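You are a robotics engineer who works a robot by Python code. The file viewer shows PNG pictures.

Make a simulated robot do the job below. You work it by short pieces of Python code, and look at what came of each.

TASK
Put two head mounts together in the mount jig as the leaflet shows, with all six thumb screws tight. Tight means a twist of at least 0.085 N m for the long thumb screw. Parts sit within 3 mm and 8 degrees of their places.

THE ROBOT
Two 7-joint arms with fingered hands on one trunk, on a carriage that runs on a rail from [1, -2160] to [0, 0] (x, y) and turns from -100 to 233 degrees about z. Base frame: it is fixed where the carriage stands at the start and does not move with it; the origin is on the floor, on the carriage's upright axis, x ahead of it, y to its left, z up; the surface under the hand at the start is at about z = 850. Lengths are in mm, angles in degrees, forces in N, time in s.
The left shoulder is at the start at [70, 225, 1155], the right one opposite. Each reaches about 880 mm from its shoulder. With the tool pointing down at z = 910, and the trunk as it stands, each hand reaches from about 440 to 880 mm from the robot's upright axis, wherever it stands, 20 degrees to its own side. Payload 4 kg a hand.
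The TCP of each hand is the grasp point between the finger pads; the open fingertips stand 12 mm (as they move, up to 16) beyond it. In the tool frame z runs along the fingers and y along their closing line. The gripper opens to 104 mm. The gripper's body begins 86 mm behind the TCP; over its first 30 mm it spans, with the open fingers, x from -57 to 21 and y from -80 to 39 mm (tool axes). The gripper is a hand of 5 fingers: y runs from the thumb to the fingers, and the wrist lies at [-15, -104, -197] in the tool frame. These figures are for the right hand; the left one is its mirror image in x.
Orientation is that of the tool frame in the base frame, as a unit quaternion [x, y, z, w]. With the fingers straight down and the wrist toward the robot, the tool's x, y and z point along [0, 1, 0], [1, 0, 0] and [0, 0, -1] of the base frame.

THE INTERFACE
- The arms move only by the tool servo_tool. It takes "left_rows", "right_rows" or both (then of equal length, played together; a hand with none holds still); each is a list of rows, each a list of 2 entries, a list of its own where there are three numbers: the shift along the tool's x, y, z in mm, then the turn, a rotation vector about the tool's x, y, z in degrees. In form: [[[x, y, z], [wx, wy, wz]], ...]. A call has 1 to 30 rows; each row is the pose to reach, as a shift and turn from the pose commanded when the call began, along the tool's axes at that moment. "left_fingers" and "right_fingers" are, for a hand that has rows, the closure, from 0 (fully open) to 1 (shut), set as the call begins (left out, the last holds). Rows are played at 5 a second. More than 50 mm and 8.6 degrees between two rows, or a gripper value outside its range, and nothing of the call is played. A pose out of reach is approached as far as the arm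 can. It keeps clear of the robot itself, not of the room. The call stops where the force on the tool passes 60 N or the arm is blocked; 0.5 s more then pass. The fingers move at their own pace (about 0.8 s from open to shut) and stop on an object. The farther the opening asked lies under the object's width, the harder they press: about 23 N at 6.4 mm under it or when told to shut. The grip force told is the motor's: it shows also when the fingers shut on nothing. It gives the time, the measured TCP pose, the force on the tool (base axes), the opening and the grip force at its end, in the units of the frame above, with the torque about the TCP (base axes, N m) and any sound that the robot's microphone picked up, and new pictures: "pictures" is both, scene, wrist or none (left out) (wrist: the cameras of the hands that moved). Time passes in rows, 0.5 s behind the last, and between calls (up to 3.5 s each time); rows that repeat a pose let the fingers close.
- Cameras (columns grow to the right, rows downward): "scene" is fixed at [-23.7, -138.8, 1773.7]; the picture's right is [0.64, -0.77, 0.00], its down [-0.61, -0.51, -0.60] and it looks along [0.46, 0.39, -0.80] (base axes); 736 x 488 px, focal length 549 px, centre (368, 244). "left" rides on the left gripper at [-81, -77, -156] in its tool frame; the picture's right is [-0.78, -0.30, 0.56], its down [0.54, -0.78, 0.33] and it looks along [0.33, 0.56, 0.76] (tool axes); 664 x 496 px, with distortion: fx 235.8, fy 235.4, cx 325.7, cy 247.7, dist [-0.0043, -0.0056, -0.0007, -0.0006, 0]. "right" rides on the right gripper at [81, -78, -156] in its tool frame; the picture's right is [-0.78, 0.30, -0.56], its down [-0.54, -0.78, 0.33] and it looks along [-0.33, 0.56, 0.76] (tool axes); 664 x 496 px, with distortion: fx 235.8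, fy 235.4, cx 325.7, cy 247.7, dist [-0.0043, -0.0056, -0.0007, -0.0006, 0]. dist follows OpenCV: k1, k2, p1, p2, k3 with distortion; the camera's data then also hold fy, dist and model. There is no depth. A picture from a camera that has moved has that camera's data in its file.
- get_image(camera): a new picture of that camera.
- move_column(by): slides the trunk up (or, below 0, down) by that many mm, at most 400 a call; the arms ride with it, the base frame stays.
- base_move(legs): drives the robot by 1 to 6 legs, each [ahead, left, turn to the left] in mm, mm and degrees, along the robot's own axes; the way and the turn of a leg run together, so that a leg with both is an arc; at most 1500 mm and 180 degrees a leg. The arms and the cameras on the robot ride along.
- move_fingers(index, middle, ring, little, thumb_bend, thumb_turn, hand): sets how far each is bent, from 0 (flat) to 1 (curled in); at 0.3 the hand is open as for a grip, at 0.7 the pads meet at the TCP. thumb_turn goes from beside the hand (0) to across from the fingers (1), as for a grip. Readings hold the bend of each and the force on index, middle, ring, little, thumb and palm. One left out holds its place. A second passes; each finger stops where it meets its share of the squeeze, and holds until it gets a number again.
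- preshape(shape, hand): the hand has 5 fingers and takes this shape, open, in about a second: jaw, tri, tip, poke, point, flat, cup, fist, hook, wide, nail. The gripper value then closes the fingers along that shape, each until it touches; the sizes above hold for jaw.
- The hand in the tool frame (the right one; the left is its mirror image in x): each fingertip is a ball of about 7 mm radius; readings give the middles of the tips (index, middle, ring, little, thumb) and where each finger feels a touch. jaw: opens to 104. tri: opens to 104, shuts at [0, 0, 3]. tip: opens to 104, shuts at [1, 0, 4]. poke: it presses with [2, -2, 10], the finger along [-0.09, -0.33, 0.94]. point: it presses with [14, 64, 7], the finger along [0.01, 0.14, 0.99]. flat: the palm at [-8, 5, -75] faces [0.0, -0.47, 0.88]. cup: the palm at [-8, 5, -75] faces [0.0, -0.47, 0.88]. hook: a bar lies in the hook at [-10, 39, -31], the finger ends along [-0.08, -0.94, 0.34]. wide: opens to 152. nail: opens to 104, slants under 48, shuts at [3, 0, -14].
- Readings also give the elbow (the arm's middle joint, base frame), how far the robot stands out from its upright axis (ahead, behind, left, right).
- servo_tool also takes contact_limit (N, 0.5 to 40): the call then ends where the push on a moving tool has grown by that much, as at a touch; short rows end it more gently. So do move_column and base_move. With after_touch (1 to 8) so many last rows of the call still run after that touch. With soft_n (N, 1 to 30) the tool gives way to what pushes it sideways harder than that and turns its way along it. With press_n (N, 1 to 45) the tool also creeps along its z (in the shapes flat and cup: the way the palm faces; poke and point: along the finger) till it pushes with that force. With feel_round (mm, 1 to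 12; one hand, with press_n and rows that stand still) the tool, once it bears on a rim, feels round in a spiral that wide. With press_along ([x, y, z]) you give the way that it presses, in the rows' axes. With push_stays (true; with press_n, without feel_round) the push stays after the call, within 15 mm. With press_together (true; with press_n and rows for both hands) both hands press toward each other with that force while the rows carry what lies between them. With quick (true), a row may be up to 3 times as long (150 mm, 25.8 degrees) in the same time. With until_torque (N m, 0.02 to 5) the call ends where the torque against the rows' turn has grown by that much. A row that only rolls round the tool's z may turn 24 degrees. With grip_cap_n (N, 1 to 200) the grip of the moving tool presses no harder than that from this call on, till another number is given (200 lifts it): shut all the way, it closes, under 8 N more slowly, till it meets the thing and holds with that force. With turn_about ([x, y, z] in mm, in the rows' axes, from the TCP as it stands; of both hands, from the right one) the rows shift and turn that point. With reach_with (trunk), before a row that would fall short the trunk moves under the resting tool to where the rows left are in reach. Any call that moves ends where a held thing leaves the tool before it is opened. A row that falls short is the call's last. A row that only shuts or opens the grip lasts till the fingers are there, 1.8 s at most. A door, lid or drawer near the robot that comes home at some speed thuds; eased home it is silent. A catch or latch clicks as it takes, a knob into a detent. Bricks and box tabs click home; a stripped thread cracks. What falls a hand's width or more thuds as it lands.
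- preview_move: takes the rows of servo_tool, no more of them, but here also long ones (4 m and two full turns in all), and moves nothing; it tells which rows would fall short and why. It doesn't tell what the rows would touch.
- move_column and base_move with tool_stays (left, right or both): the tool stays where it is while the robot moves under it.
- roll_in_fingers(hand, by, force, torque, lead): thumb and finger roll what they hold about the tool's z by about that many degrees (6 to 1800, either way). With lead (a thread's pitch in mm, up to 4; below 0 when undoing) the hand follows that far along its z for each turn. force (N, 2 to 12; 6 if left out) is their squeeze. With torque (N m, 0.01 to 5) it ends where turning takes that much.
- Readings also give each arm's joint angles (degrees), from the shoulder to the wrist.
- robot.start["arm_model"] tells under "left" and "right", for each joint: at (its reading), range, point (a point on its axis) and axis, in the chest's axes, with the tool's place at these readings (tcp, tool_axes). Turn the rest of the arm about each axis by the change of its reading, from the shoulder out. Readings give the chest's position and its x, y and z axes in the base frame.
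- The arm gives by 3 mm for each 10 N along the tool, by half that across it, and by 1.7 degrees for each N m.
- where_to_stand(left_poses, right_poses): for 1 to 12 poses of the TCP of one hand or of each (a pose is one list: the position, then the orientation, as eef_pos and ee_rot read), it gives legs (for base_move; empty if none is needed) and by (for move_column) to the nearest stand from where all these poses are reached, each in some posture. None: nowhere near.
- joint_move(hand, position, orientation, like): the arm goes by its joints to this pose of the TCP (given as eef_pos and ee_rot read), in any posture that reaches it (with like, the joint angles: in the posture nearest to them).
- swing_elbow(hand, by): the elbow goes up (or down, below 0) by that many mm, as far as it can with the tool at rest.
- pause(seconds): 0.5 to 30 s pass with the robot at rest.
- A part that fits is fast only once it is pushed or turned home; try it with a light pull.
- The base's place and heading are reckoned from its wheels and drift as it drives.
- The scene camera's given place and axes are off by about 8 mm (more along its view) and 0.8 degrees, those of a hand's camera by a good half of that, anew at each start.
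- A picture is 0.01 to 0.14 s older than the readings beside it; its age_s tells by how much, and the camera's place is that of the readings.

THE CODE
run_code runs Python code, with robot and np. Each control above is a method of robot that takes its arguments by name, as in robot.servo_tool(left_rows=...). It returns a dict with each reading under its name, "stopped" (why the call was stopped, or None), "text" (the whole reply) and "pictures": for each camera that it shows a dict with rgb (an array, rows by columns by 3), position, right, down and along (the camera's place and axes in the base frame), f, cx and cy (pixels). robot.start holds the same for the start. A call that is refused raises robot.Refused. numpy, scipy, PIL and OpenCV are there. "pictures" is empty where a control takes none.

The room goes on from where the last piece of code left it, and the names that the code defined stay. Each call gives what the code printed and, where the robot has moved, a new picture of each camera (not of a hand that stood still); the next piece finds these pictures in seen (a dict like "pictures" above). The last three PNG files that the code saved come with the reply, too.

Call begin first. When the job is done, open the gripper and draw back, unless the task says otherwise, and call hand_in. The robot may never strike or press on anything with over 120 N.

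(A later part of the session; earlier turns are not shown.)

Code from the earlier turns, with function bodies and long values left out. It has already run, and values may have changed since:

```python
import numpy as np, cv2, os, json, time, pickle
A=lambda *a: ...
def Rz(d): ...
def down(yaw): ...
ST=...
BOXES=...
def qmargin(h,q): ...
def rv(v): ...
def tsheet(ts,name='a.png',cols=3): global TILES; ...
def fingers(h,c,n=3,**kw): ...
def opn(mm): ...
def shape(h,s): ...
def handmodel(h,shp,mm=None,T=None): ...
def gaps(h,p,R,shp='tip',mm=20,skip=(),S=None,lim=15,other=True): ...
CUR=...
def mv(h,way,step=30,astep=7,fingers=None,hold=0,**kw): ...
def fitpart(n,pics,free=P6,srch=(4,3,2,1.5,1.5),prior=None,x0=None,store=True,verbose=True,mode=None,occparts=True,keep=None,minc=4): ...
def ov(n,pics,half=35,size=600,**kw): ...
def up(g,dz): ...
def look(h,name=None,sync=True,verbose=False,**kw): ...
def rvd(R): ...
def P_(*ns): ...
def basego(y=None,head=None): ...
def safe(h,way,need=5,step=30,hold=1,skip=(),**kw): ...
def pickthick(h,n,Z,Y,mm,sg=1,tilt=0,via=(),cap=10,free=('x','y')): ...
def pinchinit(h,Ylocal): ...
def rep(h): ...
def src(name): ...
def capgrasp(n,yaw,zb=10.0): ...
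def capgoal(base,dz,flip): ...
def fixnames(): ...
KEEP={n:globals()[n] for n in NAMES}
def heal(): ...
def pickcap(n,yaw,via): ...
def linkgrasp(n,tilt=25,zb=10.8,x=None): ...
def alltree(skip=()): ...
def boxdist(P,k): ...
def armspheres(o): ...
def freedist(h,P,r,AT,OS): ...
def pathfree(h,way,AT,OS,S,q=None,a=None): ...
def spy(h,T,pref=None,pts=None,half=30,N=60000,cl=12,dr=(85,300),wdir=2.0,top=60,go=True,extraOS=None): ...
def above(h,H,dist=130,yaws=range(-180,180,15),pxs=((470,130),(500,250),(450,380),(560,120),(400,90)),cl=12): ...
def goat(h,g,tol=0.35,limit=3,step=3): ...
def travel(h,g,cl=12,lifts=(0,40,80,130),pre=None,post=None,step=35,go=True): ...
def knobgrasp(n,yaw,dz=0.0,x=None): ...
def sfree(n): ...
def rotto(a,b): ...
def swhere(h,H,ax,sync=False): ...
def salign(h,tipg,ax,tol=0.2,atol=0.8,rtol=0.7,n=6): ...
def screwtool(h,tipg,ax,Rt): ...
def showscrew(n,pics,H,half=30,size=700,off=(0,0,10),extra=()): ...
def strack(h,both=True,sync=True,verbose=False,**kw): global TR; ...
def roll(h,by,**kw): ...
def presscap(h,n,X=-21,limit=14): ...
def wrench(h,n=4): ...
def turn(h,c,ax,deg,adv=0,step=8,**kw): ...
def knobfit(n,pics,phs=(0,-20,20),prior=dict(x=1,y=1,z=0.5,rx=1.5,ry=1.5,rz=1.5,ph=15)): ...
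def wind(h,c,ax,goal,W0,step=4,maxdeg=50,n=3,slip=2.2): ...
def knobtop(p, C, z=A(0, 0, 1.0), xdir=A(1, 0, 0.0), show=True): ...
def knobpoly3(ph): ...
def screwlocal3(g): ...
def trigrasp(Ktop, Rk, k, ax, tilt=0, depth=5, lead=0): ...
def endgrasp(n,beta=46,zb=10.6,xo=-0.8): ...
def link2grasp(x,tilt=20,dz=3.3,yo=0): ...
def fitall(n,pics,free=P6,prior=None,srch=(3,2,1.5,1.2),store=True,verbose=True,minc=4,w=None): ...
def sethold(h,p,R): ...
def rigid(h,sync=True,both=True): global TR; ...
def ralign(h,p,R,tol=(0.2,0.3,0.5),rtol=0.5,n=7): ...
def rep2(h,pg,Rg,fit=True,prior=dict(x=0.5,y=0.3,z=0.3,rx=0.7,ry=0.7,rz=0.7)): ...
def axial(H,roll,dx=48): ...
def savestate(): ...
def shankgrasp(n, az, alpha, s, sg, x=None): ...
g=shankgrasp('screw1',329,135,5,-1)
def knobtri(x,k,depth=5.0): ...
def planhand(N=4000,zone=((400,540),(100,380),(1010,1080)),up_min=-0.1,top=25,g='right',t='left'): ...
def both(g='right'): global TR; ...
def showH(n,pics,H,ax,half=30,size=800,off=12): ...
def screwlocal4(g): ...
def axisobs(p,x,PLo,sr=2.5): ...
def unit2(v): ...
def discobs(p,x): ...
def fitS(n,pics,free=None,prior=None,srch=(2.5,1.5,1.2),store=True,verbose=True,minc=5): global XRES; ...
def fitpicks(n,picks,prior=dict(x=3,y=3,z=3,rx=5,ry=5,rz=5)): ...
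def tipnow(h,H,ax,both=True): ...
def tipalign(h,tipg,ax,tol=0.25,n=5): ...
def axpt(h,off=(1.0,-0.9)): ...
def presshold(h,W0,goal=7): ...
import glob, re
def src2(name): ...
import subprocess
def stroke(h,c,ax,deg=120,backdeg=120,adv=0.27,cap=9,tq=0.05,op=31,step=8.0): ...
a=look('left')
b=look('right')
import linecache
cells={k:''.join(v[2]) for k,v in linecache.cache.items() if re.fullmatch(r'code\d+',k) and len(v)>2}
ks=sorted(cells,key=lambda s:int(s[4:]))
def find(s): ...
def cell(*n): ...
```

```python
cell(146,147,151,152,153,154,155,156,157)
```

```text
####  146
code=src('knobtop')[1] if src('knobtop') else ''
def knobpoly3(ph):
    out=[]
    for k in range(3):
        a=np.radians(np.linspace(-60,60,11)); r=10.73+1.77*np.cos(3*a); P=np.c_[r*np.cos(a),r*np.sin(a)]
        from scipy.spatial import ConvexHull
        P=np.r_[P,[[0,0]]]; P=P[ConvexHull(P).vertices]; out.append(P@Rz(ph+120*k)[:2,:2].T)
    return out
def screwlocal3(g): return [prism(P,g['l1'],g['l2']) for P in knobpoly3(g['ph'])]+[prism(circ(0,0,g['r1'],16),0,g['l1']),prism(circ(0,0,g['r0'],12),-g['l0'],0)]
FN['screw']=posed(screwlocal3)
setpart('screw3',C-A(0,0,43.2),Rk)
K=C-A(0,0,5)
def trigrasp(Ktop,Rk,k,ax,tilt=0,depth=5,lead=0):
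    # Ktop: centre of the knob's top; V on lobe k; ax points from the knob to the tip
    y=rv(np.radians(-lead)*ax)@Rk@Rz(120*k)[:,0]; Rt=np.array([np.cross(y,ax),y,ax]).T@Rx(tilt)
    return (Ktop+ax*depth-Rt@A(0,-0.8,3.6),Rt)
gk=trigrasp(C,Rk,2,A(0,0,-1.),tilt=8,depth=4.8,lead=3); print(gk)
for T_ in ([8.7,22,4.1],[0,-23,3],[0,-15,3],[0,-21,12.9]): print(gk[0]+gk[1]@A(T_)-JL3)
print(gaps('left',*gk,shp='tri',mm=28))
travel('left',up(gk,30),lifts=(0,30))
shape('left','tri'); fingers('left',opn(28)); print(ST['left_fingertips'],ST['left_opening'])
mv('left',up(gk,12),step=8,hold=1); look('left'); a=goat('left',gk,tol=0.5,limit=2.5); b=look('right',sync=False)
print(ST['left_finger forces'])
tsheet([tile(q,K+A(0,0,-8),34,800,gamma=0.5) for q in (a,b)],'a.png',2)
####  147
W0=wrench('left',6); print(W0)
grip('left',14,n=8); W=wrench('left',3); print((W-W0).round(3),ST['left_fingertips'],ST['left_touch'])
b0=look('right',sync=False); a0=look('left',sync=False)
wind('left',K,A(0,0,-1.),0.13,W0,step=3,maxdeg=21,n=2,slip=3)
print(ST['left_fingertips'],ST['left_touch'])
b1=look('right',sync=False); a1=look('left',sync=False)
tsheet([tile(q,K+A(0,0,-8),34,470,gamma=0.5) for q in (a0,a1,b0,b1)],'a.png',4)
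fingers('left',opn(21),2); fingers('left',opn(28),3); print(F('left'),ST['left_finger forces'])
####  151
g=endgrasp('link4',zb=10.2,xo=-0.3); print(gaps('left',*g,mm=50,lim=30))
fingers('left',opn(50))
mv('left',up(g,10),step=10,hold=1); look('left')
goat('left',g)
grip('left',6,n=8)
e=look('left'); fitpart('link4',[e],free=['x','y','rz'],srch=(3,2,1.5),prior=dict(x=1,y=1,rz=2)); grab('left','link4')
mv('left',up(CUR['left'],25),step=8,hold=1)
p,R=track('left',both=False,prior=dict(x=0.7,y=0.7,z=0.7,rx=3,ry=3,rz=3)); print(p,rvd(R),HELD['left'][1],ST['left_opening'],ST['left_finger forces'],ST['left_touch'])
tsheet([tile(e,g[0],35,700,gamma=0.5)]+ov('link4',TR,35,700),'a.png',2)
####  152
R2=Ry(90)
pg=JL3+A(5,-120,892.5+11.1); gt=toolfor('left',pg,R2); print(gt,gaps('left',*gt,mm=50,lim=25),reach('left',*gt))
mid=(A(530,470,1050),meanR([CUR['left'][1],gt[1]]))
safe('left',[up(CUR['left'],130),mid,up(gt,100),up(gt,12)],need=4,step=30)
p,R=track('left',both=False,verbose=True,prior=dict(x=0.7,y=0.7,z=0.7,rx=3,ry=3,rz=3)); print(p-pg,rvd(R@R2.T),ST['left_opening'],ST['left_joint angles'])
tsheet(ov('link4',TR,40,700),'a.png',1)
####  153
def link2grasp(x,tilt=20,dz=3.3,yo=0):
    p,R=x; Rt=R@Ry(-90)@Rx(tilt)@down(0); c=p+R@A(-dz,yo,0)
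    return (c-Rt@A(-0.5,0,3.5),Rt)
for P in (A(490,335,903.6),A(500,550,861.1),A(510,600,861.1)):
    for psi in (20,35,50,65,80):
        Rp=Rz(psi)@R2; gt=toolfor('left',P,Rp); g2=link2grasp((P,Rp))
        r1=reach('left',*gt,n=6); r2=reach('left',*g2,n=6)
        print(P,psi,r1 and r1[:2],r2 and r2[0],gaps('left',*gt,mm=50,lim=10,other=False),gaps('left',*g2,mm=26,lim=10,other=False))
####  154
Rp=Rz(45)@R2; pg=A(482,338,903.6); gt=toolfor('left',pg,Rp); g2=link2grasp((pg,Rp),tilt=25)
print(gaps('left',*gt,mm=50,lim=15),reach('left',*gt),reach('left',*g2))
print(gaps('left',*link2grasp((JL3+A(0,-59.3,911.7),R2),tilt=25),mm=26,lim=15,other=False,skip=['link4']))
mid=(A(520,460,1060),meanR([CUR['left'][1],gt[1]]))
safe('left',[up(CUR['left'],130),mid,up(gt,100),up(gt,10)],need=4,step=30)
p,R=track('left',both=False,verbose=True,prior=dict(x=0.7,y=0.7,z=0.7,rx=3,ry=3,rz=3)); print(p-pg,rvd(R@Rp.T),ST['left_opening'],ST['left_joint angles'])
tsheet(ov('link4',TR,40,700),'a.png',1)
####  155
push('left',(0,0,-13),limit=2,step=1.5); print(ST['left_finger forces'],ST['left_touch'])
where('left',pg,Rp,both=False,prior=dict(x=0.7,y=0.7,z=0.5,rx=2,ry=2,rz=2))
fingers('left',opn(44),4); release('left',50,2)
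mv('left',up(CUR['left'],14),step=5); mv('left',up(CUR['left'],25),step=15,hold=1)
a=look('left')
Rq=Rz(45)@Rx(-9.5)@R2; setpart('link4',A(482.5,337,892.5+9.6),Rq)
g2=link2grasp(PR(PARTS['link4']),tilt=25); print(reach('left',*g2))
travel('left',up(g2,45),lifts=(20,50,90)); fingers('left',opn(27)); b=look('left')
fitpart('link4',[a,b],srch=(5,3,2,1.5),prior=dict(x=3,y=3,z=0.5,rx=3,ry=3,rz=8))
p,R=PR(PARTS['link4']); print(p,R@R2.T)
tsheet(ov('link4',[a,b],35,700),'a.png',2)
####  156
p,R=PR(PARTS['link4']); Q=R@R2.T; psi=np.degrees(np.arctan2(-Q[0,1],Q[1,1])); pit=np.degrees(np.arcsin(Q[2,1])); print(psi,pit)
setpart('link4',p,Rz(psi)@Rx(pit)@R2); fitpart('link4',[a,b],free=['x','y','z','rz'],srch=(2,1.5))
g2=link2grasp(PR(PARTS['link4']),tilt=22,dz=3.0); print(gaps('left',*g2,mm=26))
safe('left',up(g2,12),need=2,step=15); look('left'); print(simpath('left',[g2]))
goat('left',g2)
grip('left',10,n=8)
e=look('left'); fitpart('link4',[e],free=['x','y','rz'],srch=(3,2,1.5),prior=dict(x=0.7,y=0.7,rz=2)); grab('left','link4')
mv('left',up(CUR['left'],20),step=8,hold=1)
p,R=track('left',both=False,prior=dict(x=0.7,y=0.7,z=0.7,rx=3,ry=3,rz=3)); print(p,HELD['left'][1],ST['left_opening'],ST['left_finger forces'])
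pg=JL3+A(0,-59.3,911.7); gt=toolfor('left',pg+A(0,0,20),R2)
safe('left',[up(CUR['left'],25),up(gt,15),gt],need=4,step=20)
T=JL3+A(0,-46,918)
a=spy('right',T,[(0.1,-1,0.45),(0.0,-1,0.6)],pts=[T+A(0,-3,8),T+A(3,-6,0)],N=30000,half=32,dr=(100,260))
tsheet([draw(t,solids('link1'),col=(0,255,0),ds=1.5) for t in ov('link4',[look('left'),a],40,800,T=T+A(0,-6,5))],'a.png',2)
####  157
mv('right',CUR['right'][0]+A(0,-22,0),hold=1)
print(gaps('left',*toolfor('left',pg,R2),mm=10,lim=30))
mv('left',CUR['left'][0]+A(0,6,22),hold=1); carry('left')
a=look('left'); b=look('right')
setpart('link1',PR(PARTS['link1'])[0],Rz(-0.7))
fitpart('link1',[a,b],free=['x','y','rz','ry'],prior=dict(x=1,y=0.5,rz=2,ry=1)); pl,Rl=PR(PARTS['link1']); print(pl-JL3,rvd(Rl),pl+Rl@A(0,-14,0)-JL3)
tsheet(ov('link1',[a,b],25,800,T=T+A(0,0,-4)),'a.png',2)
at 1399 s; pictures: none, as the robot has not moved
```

```python
cell(116,117,118,119); cell(158,159,160,161)
```

```text
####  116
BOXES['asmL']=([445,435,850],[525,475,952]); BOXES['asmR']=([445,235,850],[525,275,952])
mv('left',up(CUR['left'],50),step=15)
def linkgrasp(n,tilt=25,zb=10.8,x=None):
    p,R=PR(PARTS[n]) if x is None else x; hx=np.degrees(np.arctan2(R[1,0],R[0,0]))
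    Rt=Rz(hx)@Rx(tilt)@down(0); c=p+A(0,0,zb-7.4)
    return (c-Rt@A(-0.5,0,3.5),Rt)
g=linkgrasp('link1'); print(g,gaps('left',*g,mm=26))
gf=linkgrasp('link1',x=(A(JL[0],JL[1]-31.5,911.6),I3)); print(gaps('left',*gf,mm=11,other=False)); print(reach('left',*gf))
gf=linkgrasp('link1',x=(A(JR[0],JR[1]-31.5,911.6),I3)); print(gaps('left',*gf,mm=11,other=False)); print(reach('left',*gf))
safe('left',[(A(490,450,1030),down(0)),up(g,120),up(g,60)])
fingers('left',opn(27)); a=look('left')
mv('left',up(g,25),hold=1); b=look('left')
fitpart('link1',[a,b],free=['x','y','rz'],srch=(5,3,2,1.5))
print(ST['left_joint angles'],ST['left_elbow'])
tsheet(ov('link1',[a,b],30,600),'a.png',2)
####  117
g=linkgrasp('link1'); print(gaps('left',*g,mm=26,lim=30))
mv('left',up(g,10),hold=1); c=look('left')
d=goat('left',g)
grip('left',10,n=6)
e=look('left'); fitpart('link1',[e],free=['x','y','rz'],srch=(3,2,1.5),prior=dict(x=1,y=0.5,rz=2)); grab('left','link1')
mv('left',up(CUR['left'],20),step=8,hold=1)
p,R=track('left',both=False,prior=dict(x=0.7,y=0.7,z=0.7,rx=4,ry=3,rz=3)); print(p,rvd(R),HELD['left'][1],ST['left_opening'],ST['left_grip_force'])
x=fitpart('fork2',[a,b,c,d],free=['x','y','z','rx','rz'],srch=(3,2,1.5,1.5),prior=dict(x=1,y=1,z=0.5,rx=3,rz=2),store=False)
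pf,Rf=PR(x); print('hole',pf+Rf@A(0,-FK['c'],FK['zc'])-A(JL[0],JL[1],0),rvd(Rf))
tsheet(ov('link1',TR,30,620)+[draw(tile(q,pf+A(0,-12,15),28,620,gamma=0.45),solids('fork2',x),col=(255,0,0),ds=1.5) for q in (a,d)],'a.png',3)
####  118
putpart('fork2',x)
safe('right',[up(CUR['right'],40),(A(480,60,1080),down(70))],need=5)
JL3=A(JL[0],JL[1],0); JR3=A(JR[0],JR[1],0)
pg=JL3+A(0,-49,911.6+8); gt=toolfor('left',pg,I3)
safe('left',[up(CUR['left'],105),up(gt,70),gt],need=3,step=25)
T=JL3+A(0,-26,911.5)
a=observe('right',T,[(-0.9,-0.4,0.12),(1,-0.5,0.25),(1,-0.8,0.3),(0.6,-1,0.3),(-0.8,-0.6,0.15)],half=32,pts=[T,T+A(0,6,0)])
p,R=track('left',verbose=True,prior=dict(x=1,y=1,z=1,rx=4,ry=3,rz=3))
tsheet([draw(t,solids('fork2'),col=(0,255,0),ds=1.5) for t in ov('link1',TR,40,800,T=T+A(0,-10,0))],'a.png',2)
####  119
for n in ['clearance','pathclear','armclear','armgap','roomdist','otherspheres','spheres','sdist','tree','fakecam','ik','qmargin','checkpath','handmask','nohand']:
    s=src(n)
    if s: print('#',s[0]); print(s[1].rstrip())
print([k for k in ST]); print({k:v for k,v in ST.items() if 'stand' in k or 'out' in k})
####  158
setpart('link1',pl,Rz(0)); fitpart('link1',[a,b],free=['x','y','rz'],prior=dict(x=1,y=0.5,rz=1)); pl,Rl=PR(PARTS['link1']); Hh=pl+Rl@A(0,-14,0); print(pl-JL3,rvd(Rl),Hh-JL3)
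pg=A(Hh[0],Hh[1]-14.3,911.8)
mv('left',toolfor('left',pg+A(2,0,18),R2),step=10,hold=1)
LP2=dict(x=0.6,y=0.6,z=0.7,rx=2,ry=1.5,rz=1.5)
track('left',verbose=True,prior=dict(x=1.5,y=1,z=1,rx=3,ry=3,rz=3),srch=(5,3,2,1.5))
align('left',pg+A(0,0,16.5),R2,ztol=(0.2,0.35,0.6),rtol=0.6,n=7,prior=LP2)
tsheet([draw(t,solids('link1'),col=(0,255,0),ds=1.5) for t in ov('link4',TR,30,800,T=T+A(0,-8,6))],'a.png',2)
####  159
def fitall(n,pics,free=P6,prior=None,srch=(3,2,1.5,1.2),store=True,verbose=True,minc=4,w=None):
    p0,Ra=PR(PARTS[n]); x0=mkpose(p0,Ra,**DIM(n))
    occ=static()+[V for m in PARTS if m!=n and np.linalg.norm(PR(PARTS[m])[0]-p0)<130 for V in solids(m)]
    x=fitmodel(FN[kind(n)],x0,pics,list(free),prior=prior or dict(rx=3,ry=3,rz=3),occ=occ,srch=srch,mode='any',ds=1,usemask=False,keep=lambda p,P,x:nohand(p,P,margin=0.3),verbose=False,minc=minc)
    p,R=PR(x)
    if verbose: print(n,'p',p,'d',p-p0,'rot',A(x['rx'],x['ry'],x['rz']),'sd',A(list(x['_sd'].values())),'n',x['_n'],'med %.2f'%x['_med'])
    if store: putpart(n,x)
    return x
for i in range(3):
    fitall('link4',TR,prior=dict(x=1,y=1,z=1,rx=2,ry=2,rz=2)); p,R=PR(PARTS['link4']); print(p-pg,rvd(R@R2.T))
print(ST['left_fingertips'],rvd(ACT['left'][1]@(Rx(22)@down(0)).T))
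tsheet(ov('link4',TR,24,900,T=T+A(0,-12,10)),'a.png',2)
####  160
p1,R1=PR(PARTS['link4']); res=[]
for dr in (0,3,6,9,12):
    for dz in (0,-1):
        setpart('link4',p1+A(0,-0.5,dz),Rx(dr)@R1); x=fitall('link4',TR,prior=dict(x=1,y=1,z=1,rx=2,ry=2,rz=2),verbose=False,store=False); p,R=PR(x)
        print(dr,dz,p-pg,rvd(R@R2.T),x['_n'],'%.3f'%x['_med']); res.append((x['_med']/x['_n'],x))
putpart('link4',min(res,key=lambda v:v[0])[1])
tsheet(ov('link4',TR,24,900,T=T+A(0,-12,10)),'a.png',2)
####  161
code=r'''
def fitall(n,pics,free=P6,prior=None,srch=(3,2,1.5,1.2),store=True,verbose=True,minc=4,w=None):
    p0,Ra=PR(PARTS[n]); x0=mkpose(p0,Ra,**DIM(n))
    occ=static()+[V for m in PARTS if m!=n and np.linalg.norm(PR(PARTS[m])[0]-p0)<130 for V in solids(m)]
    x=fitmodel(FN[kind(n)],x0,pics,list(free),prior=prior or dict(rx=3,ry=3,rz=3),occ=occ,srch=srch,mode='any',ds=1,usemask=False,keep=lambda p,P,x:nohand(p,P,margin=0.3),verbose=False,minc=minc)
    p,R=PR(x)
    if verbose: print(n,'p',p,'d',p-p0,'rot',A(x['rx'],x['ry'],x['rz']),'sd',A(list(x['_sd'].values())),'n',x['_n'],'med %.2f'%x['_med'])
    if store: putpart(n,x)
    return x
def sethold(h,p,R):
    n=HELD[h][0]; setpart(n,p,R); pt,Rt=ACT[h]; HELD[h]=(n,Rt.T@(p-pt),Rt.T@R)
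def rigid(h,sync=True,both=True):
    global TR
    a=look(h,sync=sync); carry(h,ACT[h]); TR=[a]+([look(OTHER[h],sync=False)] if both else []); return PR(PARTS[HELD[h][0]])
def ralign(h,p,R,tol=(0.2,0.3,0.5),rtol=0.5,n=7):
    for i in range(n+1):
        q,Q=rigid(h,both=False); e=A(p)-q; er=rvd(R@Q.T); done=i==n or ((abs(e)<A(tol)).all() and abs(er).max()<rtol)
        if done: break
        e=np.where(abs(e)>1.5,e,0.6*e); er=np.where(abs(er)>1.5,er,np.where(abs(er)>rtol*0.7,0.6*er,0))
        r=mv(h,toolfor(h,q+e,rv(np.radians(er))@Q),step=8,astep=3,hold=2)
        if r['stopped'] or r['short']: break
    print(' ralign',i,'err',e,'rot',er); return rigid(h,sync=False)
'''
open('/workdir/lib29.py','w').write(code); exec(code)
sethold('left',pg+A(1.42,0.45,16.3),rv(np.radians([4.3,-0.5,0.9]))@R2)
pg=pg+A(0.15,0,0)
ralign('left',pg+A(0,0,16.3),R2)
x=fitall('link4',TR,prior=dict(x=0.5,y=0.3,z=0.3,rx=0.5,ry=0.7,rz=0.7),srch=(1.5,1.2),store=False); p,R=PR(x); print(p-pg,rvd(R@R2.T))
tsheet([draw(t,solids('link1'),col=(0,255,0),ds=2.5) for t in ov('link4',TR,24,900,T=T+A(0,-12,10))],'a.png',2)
at 1399 s; pictures: none, as the robot has not moved
```

```python
cell(166,167,168,169); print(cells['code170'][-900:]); cell(171,172,173)
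```

```text
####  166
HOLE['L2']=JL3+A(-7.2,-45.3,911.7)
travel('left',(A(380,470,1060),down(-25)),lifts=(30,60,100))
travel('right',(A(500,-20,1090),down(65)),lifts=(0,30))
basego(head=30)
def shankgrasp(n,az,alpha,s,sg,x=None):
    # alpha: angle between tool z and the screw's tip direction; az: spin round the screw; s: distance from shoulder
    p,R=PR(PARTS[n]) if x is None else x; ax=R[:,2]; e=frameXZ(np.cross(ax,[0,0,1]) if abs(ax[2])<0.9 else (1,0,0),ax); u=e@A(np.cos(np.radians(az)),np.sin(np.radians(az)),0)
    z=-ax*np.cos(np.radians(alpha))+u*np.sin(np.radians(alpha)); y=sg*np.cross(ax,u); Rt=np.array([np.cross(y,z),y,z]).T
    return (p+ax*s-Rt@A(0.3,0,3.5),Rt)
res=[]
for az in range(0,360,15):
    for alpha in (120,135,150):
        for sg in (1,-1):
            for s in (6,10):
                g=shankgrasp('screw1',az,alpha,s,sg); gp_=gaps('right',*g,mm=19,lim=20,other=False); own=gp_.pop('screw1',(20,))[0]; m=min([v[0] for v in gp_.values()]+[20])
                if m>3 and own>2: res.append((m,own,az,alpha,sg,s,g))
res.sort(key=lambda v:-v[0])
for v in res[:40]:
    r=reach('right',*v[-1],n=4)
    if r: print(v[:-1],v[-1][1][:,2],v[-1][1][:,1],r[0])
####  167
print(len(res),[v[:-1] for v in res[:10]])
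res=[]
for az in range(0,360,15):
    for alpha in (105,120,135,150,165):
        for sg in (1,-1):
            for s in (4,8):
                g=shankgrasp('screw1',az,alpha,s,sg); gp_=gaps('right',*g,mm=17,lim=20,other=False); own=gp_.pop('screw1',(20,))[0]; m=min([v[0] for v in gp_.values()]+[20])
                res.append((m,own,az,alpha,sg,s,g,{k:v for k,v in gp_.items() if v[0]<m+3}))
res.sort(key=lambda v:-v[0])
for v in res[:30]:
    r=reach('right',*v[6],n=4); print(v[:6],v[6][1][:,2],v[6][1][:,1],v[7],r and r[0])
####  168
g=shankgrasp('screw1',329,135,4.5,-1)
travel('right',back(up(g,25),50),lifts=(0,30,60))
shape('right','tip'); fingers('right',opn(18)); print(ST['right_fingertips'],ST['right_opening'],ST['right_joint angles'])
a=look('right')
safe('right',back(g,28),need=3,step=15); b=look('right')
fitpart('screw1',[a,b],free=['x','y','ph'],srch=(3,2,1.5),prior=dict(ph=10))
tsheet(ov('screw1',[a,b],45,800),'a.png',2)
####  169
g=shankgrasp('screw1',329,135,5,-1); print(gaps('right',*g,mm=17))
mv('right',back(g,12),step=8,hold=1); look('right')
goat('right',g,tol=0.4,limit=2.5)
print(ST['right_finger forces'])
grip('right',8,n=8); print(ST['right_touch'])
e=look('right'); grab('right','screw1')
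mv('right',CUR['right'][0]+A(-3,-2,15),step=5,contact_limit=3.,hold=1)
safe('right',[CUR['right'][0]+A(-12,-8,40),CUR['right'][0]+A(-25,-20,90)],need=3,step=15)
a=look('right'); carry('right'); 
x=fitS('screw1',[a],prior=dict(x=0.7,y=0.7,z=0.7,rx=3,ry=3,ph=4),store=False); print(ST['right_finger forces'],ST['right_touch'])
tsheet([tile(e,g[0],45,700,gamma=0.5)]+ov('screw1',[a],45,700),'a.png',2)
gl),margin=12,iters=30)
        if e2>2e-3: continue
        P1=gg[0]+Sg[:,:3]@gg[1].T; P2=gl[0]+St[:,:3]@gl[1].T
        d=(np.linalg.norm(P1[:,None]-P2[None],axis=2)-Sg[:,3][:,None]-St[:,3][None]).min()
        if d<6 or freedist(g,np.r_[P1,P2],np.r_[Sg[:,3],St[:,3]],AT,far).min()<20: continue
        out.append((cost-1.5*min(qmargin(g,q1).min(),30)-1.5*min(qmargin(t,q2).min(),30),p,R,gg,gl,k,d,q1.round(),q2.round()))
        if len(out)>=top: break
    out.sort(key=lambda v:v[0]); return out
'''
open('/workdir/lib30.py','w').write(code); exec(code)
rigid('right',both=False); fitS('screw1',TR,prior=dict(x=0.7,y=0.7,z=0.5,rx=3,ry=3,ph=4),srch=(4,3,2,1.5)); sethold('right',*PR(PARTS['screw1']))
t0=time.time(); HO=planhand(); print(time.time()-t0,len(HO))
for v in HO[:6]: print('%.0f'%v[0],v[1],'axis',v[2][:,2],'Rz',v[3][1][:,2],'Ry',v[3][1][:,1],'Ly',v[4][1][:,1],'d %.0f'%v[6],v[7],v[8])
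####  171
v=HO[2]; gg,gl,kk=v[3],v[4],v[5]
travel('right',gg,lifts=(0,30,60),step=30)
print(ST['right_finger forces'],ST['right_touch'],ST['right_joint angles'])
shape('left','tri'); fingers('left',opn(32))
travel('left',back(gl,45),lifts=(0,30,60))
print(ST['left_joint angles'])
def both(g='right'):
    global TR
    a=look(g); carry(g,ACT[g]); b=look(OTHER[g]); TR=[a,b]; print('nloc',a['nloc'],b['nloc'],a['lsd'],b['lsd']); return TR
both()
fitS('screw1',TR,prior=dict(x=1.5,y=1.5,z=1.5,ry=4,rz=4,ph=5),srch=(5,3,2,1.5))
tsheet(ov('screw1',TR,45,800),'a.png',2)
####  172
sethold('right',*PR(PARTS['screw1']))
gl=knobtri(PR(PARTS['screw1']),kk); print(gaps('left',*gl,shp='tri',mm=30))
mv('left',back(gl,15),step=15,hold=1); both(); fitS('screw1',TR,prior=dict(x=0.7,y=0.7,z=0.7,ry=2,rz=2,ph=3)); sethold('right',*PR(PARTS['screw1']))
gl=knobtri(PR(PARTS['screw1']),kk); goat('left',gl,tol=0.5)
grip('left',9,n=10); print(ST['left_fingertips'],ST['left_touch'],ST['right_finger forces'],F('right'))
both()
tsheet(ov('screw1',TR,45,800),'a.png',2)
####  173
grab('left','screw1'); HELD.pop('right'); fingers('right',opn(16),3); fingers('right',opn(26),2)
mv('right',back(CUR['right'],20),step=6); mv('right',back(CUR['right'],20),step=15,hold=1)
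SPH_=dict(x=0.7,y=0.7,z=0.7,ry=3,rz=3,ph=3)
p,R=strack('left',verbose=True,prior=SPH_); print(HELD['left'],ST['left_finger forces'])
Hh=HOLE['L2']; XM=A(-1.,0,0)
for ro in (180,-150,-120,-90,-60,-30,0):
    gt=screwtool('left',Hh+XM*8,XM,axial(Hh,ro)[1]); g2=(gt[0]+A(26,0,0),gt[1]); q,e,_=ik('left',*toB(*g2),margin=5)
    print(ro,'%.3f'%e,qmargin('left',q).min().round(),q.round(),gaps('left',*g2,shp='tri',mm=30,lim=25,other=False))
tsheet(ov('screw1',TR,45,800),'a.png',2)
at 1399 s; pictures: none, as the robot has not moved
```

```python
cell(174); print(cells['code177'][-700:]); cell(178,179,180,181,182,183)
```

```text
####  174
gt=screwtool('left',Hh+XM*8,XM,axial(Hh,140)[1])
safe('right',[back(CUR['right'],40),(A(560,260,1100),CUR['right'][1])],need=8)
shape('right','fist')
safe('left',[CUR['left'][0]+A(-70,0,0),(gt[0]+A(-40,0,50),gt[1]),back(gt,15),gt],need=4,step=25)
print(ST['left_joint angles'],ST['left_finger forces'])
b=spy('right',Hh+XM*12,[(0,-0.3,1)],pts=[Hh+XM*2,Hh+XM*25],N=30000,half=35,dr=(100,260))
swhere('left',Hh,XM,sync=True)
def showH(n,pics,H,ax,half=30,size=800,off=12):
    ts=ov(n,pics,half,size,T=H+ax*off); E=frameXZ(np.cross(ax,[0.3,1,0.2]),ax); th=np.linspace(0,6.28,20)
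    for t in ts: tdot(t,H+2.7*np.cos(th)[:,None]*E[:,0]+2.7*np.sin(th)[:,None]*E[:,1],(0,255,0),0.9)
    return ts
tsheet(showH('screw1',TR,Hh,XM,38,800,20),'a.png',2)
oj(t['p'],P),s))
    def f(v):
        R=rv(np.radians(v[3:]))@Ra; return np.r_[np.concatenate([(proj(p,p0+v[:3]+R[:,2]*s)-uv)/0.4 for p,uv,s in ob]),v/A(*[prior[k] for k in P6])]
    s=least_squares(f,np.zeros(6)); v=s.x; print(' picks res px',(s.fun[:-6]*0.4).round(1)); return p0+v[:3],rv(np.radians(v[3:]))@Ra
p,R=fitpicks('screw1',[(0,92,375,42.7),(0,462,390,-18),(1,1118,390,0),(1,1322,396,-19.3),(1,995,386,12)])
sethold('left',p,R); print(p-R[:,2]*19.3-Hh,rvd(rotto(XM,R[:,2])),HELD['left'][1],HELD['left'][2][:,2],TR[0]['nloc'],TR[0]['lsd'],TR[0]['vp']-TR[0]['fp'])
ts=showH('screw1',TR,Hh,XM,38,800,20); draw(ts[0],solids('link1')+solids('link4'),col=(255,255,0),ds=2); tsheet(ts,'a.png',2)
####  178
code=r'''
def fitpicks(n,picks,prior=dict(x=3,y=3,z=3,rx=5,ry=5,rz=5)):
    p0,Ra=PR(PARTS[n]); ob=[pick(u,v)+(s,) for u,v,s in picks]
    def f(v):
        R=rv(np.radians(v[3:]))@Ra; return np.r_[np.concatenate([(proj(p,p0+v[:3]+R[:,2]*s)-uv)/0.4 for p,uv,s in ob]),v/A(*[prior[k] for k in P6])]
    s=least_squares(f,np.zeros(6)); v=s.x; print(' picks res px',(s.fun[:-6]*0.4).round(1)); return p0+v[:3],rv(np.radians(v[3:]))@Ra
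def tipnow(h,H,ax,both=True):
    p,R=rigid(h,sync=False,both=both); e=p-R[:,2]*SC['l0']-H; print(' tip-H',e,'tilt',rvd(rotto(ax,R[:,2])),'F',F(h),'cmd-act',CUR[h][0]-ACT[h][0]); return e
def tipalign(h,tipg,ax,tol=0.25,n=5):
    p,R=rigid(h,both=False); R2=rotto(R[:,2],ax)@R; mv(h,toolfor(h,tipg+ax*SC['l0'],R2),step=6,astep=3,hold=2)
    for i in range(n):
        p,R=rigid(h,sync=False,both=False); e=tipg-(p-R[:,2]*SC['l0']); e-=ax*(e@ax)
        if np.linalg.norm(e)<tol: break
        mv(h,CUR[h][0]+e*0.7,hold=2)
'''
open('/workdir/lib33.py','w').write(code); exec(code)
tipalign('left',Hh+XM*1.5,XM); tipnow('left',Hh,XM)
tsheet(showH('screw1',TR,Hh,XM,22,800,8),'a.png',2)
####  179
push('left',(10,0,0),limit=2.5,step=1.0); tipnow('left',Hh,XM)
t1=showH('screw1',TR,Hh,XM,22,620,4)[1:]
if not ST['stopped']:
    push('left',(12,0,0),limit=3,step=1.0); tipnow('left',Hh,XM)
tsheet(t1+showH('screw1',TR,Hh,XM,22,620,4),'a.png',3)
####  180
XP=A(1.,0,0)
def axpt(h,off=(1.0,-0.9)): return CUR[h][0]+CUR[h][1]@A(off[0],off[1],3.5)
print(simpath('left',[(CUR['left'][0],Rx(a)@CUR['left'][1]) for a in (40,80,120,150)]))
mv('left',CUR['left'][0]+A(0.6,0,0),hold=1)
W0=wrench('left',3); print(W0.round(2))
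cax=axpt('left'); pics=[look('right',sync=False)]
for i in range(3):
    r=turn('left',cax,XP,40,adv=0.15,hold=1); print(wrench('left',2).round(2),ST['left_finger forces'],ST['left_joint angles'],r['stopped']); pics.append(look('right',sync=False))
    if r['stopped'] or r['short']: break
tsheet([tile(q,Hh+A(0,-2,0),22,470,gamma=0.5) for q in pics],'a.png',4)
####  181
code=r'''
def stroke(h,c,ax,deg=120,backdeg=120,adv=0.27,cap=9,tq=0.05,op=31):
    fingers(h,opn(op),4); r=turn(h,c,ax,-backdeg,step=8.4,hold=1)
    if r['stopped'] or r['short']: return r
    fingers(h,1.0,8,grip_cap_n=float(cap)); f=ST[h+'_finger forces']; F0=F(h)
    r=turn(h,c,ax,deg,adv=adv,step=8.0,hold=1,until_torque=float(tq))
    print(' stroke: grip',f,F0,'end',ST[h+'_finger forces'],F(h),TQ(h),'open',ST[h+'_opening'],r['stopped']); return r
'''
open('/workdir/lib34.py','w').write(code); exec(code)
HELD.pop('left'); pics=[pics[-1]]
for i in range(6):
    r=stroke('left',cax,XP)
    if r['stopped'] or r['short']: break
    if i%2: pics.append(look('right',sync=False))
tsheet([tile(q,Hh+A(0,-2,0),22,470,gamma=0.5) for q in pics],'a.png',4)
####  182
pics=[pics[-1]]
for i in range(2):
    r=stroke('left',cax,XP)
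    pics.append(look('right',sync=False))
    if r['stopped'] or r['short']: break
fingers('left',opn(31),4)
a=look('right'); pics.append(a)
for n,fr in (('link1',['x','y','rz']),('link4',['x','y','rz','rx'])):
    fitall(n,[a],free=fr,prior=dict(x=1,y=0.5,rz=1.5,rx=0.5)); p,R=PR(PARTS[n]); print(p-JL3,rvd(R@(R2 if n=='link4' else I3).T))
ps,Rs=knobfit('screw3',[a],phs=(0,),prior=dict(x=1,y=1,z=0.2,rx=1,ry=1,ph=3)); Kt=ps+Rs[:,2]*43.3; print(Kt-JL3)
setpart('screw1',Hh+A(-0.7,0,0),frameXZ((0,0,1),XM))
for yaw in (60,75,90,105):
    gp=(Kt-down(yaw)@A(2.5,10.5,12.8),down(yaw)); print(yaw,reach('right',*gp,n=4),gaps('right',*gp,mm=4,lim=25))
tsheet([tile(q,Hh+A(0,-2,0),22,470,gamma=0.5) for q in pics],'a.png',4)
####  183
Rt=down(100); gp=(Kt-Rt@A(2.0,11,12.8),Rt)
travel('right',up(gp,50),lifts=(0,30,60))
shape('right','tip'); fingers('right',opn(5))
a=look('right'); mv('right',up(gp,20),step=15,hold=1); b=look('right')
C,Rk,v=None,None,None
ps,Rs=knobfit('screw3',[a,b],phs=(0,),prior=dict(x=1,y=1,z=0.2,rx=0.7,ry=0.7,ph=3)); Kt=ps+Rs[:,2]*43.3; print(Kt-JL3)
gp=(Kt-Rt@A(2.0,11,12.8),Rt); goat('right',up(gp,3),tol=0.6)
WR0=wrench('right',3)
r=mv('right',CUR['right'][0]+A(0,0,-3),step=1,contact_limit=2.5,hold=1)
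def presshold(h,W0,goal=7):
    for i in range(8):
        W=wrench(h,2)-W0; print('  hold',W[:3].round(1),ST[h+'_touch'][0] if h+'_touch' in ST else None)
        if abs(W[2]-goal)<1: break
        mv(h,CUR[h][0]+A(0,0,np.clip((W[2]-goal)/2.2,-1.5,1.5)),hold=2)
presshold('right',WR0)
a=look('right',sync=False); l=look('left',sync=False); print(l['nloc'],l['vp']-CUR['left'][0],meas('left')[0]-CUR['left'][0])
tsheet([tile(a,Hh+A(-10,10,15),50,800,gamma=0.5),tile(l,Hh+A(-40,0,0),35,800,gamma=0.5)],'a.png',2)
at 1399 s; pictures: none, as the robot has not moved
```

```python
mv('right',up(CUR['right'],45),step=20)
travel('right',(A(500,-20,1090),down(65)),lifts=(0,30))
print(ST['left_joint angles'])
p0,R0=CUR['left']
safe('left',[(p0+A(-25,0,20),R0),(p0+A(-40,20,150),R0)],need=8,step=25)
travel('left',(A(380,470,1060),down(-25)),lifts=(0,30,60,100))
print(ST['left_joint angles'])
shape('left','tip'); fingers('left',opn(27))
basego(head=12)
print(CUR)
```

```text
travel right lift 0 clear 88 qm 15
[15.2, 44.4, -46.4, 90.6, 30.8, 52.9, -11.2]
 path {} ik 0.000 qmargin 29 forearm 187 [ 11.  61. -32. 115.  45.  39. -13.]
 travel left lift 0 clear 110 qm 37
[36.9, 58.8, -50.1, 87.7, 21.5, 63.3, 30.9]
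base [2.3, 0.3, 11.9] None
left nloc (32, 87) off [ 0.02 -0.    0.7 ] [ 0.    0.06 -0.  ]
right nloc (110, 0) off [ 0.54 -0.19  0.63] [-0.1   0.15  0.1 ]
WOFF [ 0.35 -0.54  0.  ] yaw 0.05 [2.3, 0.3, 11.9]
{'left': (array([ 506.78,  329.57, 1059.75]), array([[ 0.64, -0.24,  0.73],
       [ 0.68, -0.26, -0.69],
       [ 0.35,  0.94,  0.  ]])), 'right': (array([ 470.34, -173.51, 1090.01]), array([[-0.73,  0.68, -0.  ],
       [ 0.68,  0.73,  0.  ],
       [ 0.  , -0.  , -1.  ]]))}
at 1411 s; pictures: scene, right, left
```

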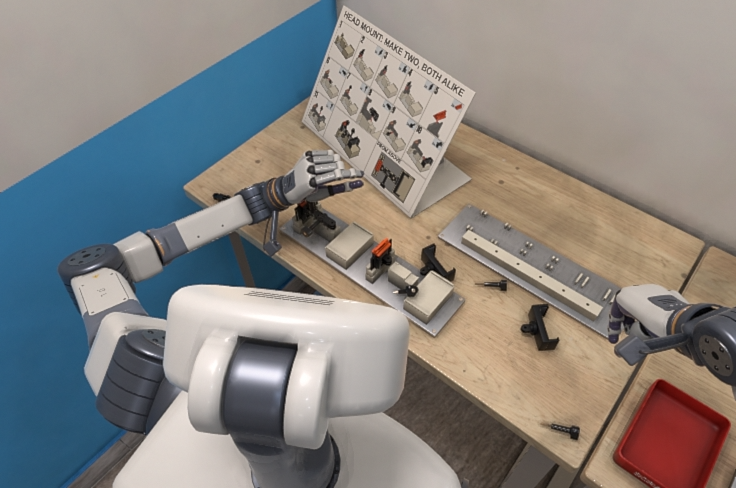

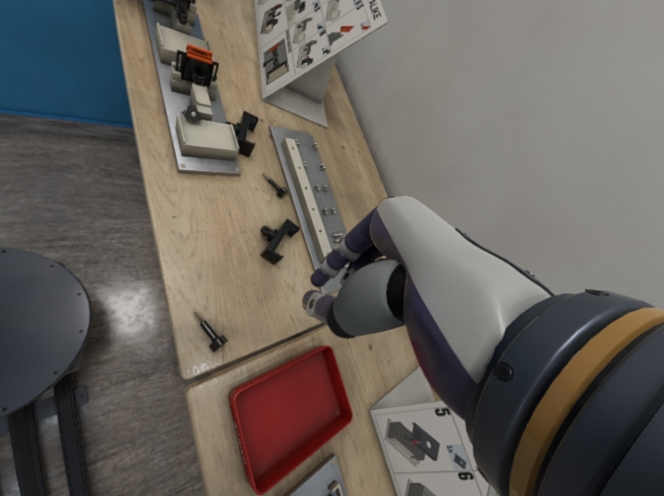

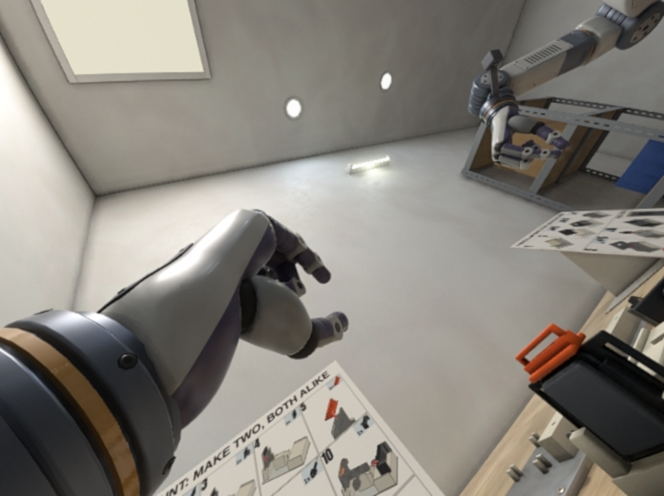

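```python
heal(); print(R0,down(0)); print(list(KEEP)[:80])
assert np.allclose(down(0),np.array([[0,1,0],[1,0,0],[0,0,-1.]]))
print(BOXES)
BOXES['asmL']=([432,375,850],[525,475,965])
g=linkgrasp('link2'); print(g,gaps('left',*g,mm=26))
travel('left',(A(470,480,1080),down(-10)),lifts=(0,30,60))
travel('left',up(g,60),lifts=(0,30,60))
a=look('left')
mv('left',up(g,25),hold=1); b=look('left')
fitpart('link2',[a,b],free=['x','y','rz'],srch=(5,3,2,1.5))
print(ST['left_joint angles'],ST['left_elbow'])
tsheet(ov('link2',[a,b],30,600),'a.png',2)
```

```text
[[ 0.01 -0.01  1.  ]
 [ 0.93 -0.36 -0.01]
 [ 0.36  0.93  0.  ]] [[ 0.01 -0.01  1.  ]
 [ 0.93 -0.36 -0.01]
 [ 0.36  0.93  0.  ]]
['clamplocal', 'elbow', 'show', 'proj', 'fitmodel', 'release', 'rel', 'tips', 'jmove', 'quat', 'settle', 'topview', 'sdist', 'upd', 'sheet', 'Kof', 'shape', 'chain', 'ik', 'armgap', 'back', 'rvd', 'fitpart', 'peak', 'knobpoly', 'onz', 'fingers', 'pathclear', 'patchobs', 'lingray', 'campose', 'band', 'F', 'solids', 'mvkeep', 'relocate', 'kind', 'resol', 'nohand', 'ray', 'grab', 'mvd', 'checkpath', 'tdot', 'pose', 'box', 'clearance', 'handmodel', 'edgesamples', 'rayhit', 'chest_at', 'qmargin', 'tree', 'fused', 'align', 'tsheet', 'resync', 'frameXZ', 'armclear', 'prism', 'prep', 'fitscrew', 'otherspheres', 'edgeobs', 'Rv', 'projc', 'grip', 'patch', 'TQ', 'spheres', 'extra', 'unit', 'meanR', 'gaps', 'linklocal', 'lookpose', 'view', 'static', 't2px', 'iksols']
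Traceback (most recent call last):
  File "code208", line 2, in <module>
    assert np.allclose(down(0),np.array([[0,1,0],[1,0,0],[0,0,-1.]]))
           ~~~~~~~~~~~^^^^^^^^^^^^^^^^^^^^^^^^^^^^^^^^^^^^^^^^^^^^^^^
AssertionError
at 1411 s; pictures: none, as the robot has not moved
```

```python
src2('down'); print(subprocess.run('grep -n "R0" /workdir/lib*.py | head -20',shell=True,capture_output=True,text=True).stdout)
R0=np.array([[0,1,0],[1,0,0],[0,0,-1.]])
def down(yaw=0): return Rz(yaw)@np.array([[0,1,0],[1,0,0],[0,0,-1.]])
KEEP['down']=down
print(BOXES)
BOXES['asmL']=([432,375,850],[525,475,965])
g=linkgrasp('link2'); print(g,gaps('left',*g,mm=26))
```

```text
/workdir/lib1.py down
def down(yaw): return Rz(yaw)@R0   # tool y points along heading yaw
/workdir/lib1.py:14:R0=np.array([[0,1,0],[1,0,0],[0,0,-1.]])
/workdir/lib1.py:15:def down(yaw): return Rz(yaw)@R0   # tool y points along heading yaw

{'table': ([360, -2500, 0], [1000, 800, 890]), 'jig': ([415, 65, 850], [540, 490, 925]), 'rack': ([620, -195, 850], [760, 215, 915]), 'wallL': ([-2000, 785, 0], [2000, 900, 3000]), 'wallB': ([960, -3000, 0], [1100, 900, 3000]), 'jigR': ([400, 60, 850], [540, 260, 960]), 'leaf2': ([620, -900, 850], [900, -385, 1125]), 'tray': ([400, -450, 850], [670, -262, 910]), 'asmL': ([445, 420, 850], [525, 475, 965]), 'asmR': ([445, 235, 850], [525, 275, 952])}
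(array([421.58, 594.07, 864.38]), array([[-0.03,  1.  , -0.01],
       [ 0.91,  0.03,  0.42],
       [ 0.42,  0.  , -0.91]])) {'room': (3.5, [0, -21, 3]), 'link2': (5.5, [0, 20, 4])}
at 1411 s; pictures: none, as the robot has not moved
```

```python
travel('left',(A(470,480,1080),down(-10)),lifts=(0,30,60))
travel('left',up(g,60),lifts=(0,30,60))
a=look('left')
mv('left',up(g,25),hold=1); b=look('left')
fitpart('link2',[a,b],free=['x','y','rz'],srch=(5,3,2,1.5))
print(ST['left_joint angles'],ST['left_elbow'])
tsheet(ov('link2',[a,b],30,600),'a.png',2)
```

```text
Traceback (most recent call last):
  File "code210", line 1, in <module>
    travel('left',(A(470,480,1080),down(-10)),lifts=(0,30,60))
    ~~~~~~^^^^^^^^^^^^^^^^^^^^^^^^^^^^^^^^^^^^^^^^^^^^^^^^^^^^
RuntimeError: no path (0, -99, 0) c0 20
at 1411 s; pictures: none, as the robot has not moved
```

```python
print(ST['left_joint angles'],qmargin('left',A(ST['left_joint angles'])))
src2('jmove'); src2('simpath')
pc,Rcur=CUR['left']
gg=(A(470,480,1080),down(-30))
print(rvd(gg[1]@Rcur.T), np.linalg.norm(rvd(gg[1]@Rcur.T)))
AT=alltree(); OS=armspheres('right'); S=handmodel('left','tip',27)
for mids in ([Rz(20)@Rcur],[Rz(-20)@Rcur],[rv(np.radians(60)*Rcur[:,2])@Rcur],[rv(np.radians(-60)*Rcur[:,2])@Rcur],[rv(np.radians(-120)*Rcur[:,2])@Rcur]):
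    for yaw in (-60,-30,0):
        way=[(A(480,380,1100),m) for m in mids]+[(gg[0],down(yaw))]
        print(yaw,pathfree('left',way,AT,OS,S))
```

```text
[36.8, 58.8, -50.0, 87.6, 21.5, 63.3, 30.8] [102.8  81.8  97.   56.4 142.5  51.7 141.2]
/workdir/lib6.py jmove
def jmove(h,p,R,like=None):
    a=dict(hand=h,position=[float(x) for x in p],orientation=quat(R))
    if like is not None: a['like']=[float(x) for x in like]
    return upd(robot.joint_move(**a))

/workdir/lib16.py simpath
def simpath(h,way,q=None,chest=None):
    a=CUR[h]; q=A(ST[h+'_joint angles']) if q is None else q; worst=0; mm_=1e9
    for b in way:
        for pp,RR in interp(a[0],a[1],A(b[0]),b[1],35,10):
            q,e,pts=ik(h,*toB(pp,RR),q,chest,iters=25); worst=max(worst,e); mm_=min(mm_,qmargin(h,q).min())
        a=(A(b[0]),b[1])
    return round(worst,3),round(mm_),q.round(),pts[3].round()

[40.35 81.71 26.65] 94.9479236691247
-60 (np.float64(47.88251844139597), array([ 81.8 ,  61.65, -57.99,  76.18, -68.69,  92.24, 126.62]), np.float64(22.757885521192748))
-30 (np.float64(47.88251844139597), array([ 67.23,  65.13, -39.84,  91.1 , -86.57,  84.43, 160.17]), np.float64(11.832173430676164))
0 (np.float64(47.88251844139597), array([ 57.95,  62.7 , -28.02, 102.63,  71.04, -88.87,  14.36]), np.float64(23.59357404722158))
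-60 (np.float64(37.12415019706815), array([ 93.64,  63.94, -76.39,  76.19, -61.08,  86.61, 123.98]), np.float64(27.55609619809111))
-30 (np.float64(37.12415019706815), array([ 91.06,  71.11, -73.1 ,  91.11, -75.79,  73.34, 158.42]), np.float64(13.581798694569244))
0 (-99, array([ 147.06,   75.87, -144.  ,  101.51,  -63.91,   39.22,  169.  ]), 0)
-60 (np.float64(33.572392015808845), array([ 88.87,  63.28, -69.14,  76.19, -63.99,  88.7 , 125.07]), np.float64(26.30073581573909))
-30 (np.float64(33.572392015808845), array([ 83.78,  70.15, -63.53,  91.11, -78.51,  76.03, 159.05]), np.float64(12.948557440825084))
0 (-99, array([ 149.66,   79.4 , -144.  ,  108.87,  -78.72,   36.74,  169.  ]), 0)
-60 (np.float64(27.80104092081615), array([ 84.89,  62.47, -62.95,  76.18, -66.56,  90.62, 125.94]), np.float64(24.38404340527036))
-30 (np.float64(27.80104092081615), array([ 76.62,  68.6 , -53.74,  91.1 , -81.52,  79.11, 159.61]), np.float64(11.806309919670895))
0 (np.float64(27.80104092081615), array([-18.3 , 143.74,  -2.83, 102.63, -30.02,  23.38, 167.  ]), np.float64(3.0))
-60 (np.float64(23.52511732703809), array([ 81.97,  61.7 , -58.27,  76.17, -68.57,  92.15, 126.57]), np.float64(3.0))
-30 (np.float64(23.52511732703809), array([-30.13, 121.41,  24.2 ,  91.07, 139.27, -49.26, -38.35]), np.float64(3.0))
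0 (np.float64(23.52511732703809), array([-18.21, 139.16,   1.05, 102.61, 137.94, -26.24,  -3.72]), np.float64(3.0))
at 1411 s; pictures: none, as the robot has not moved
```

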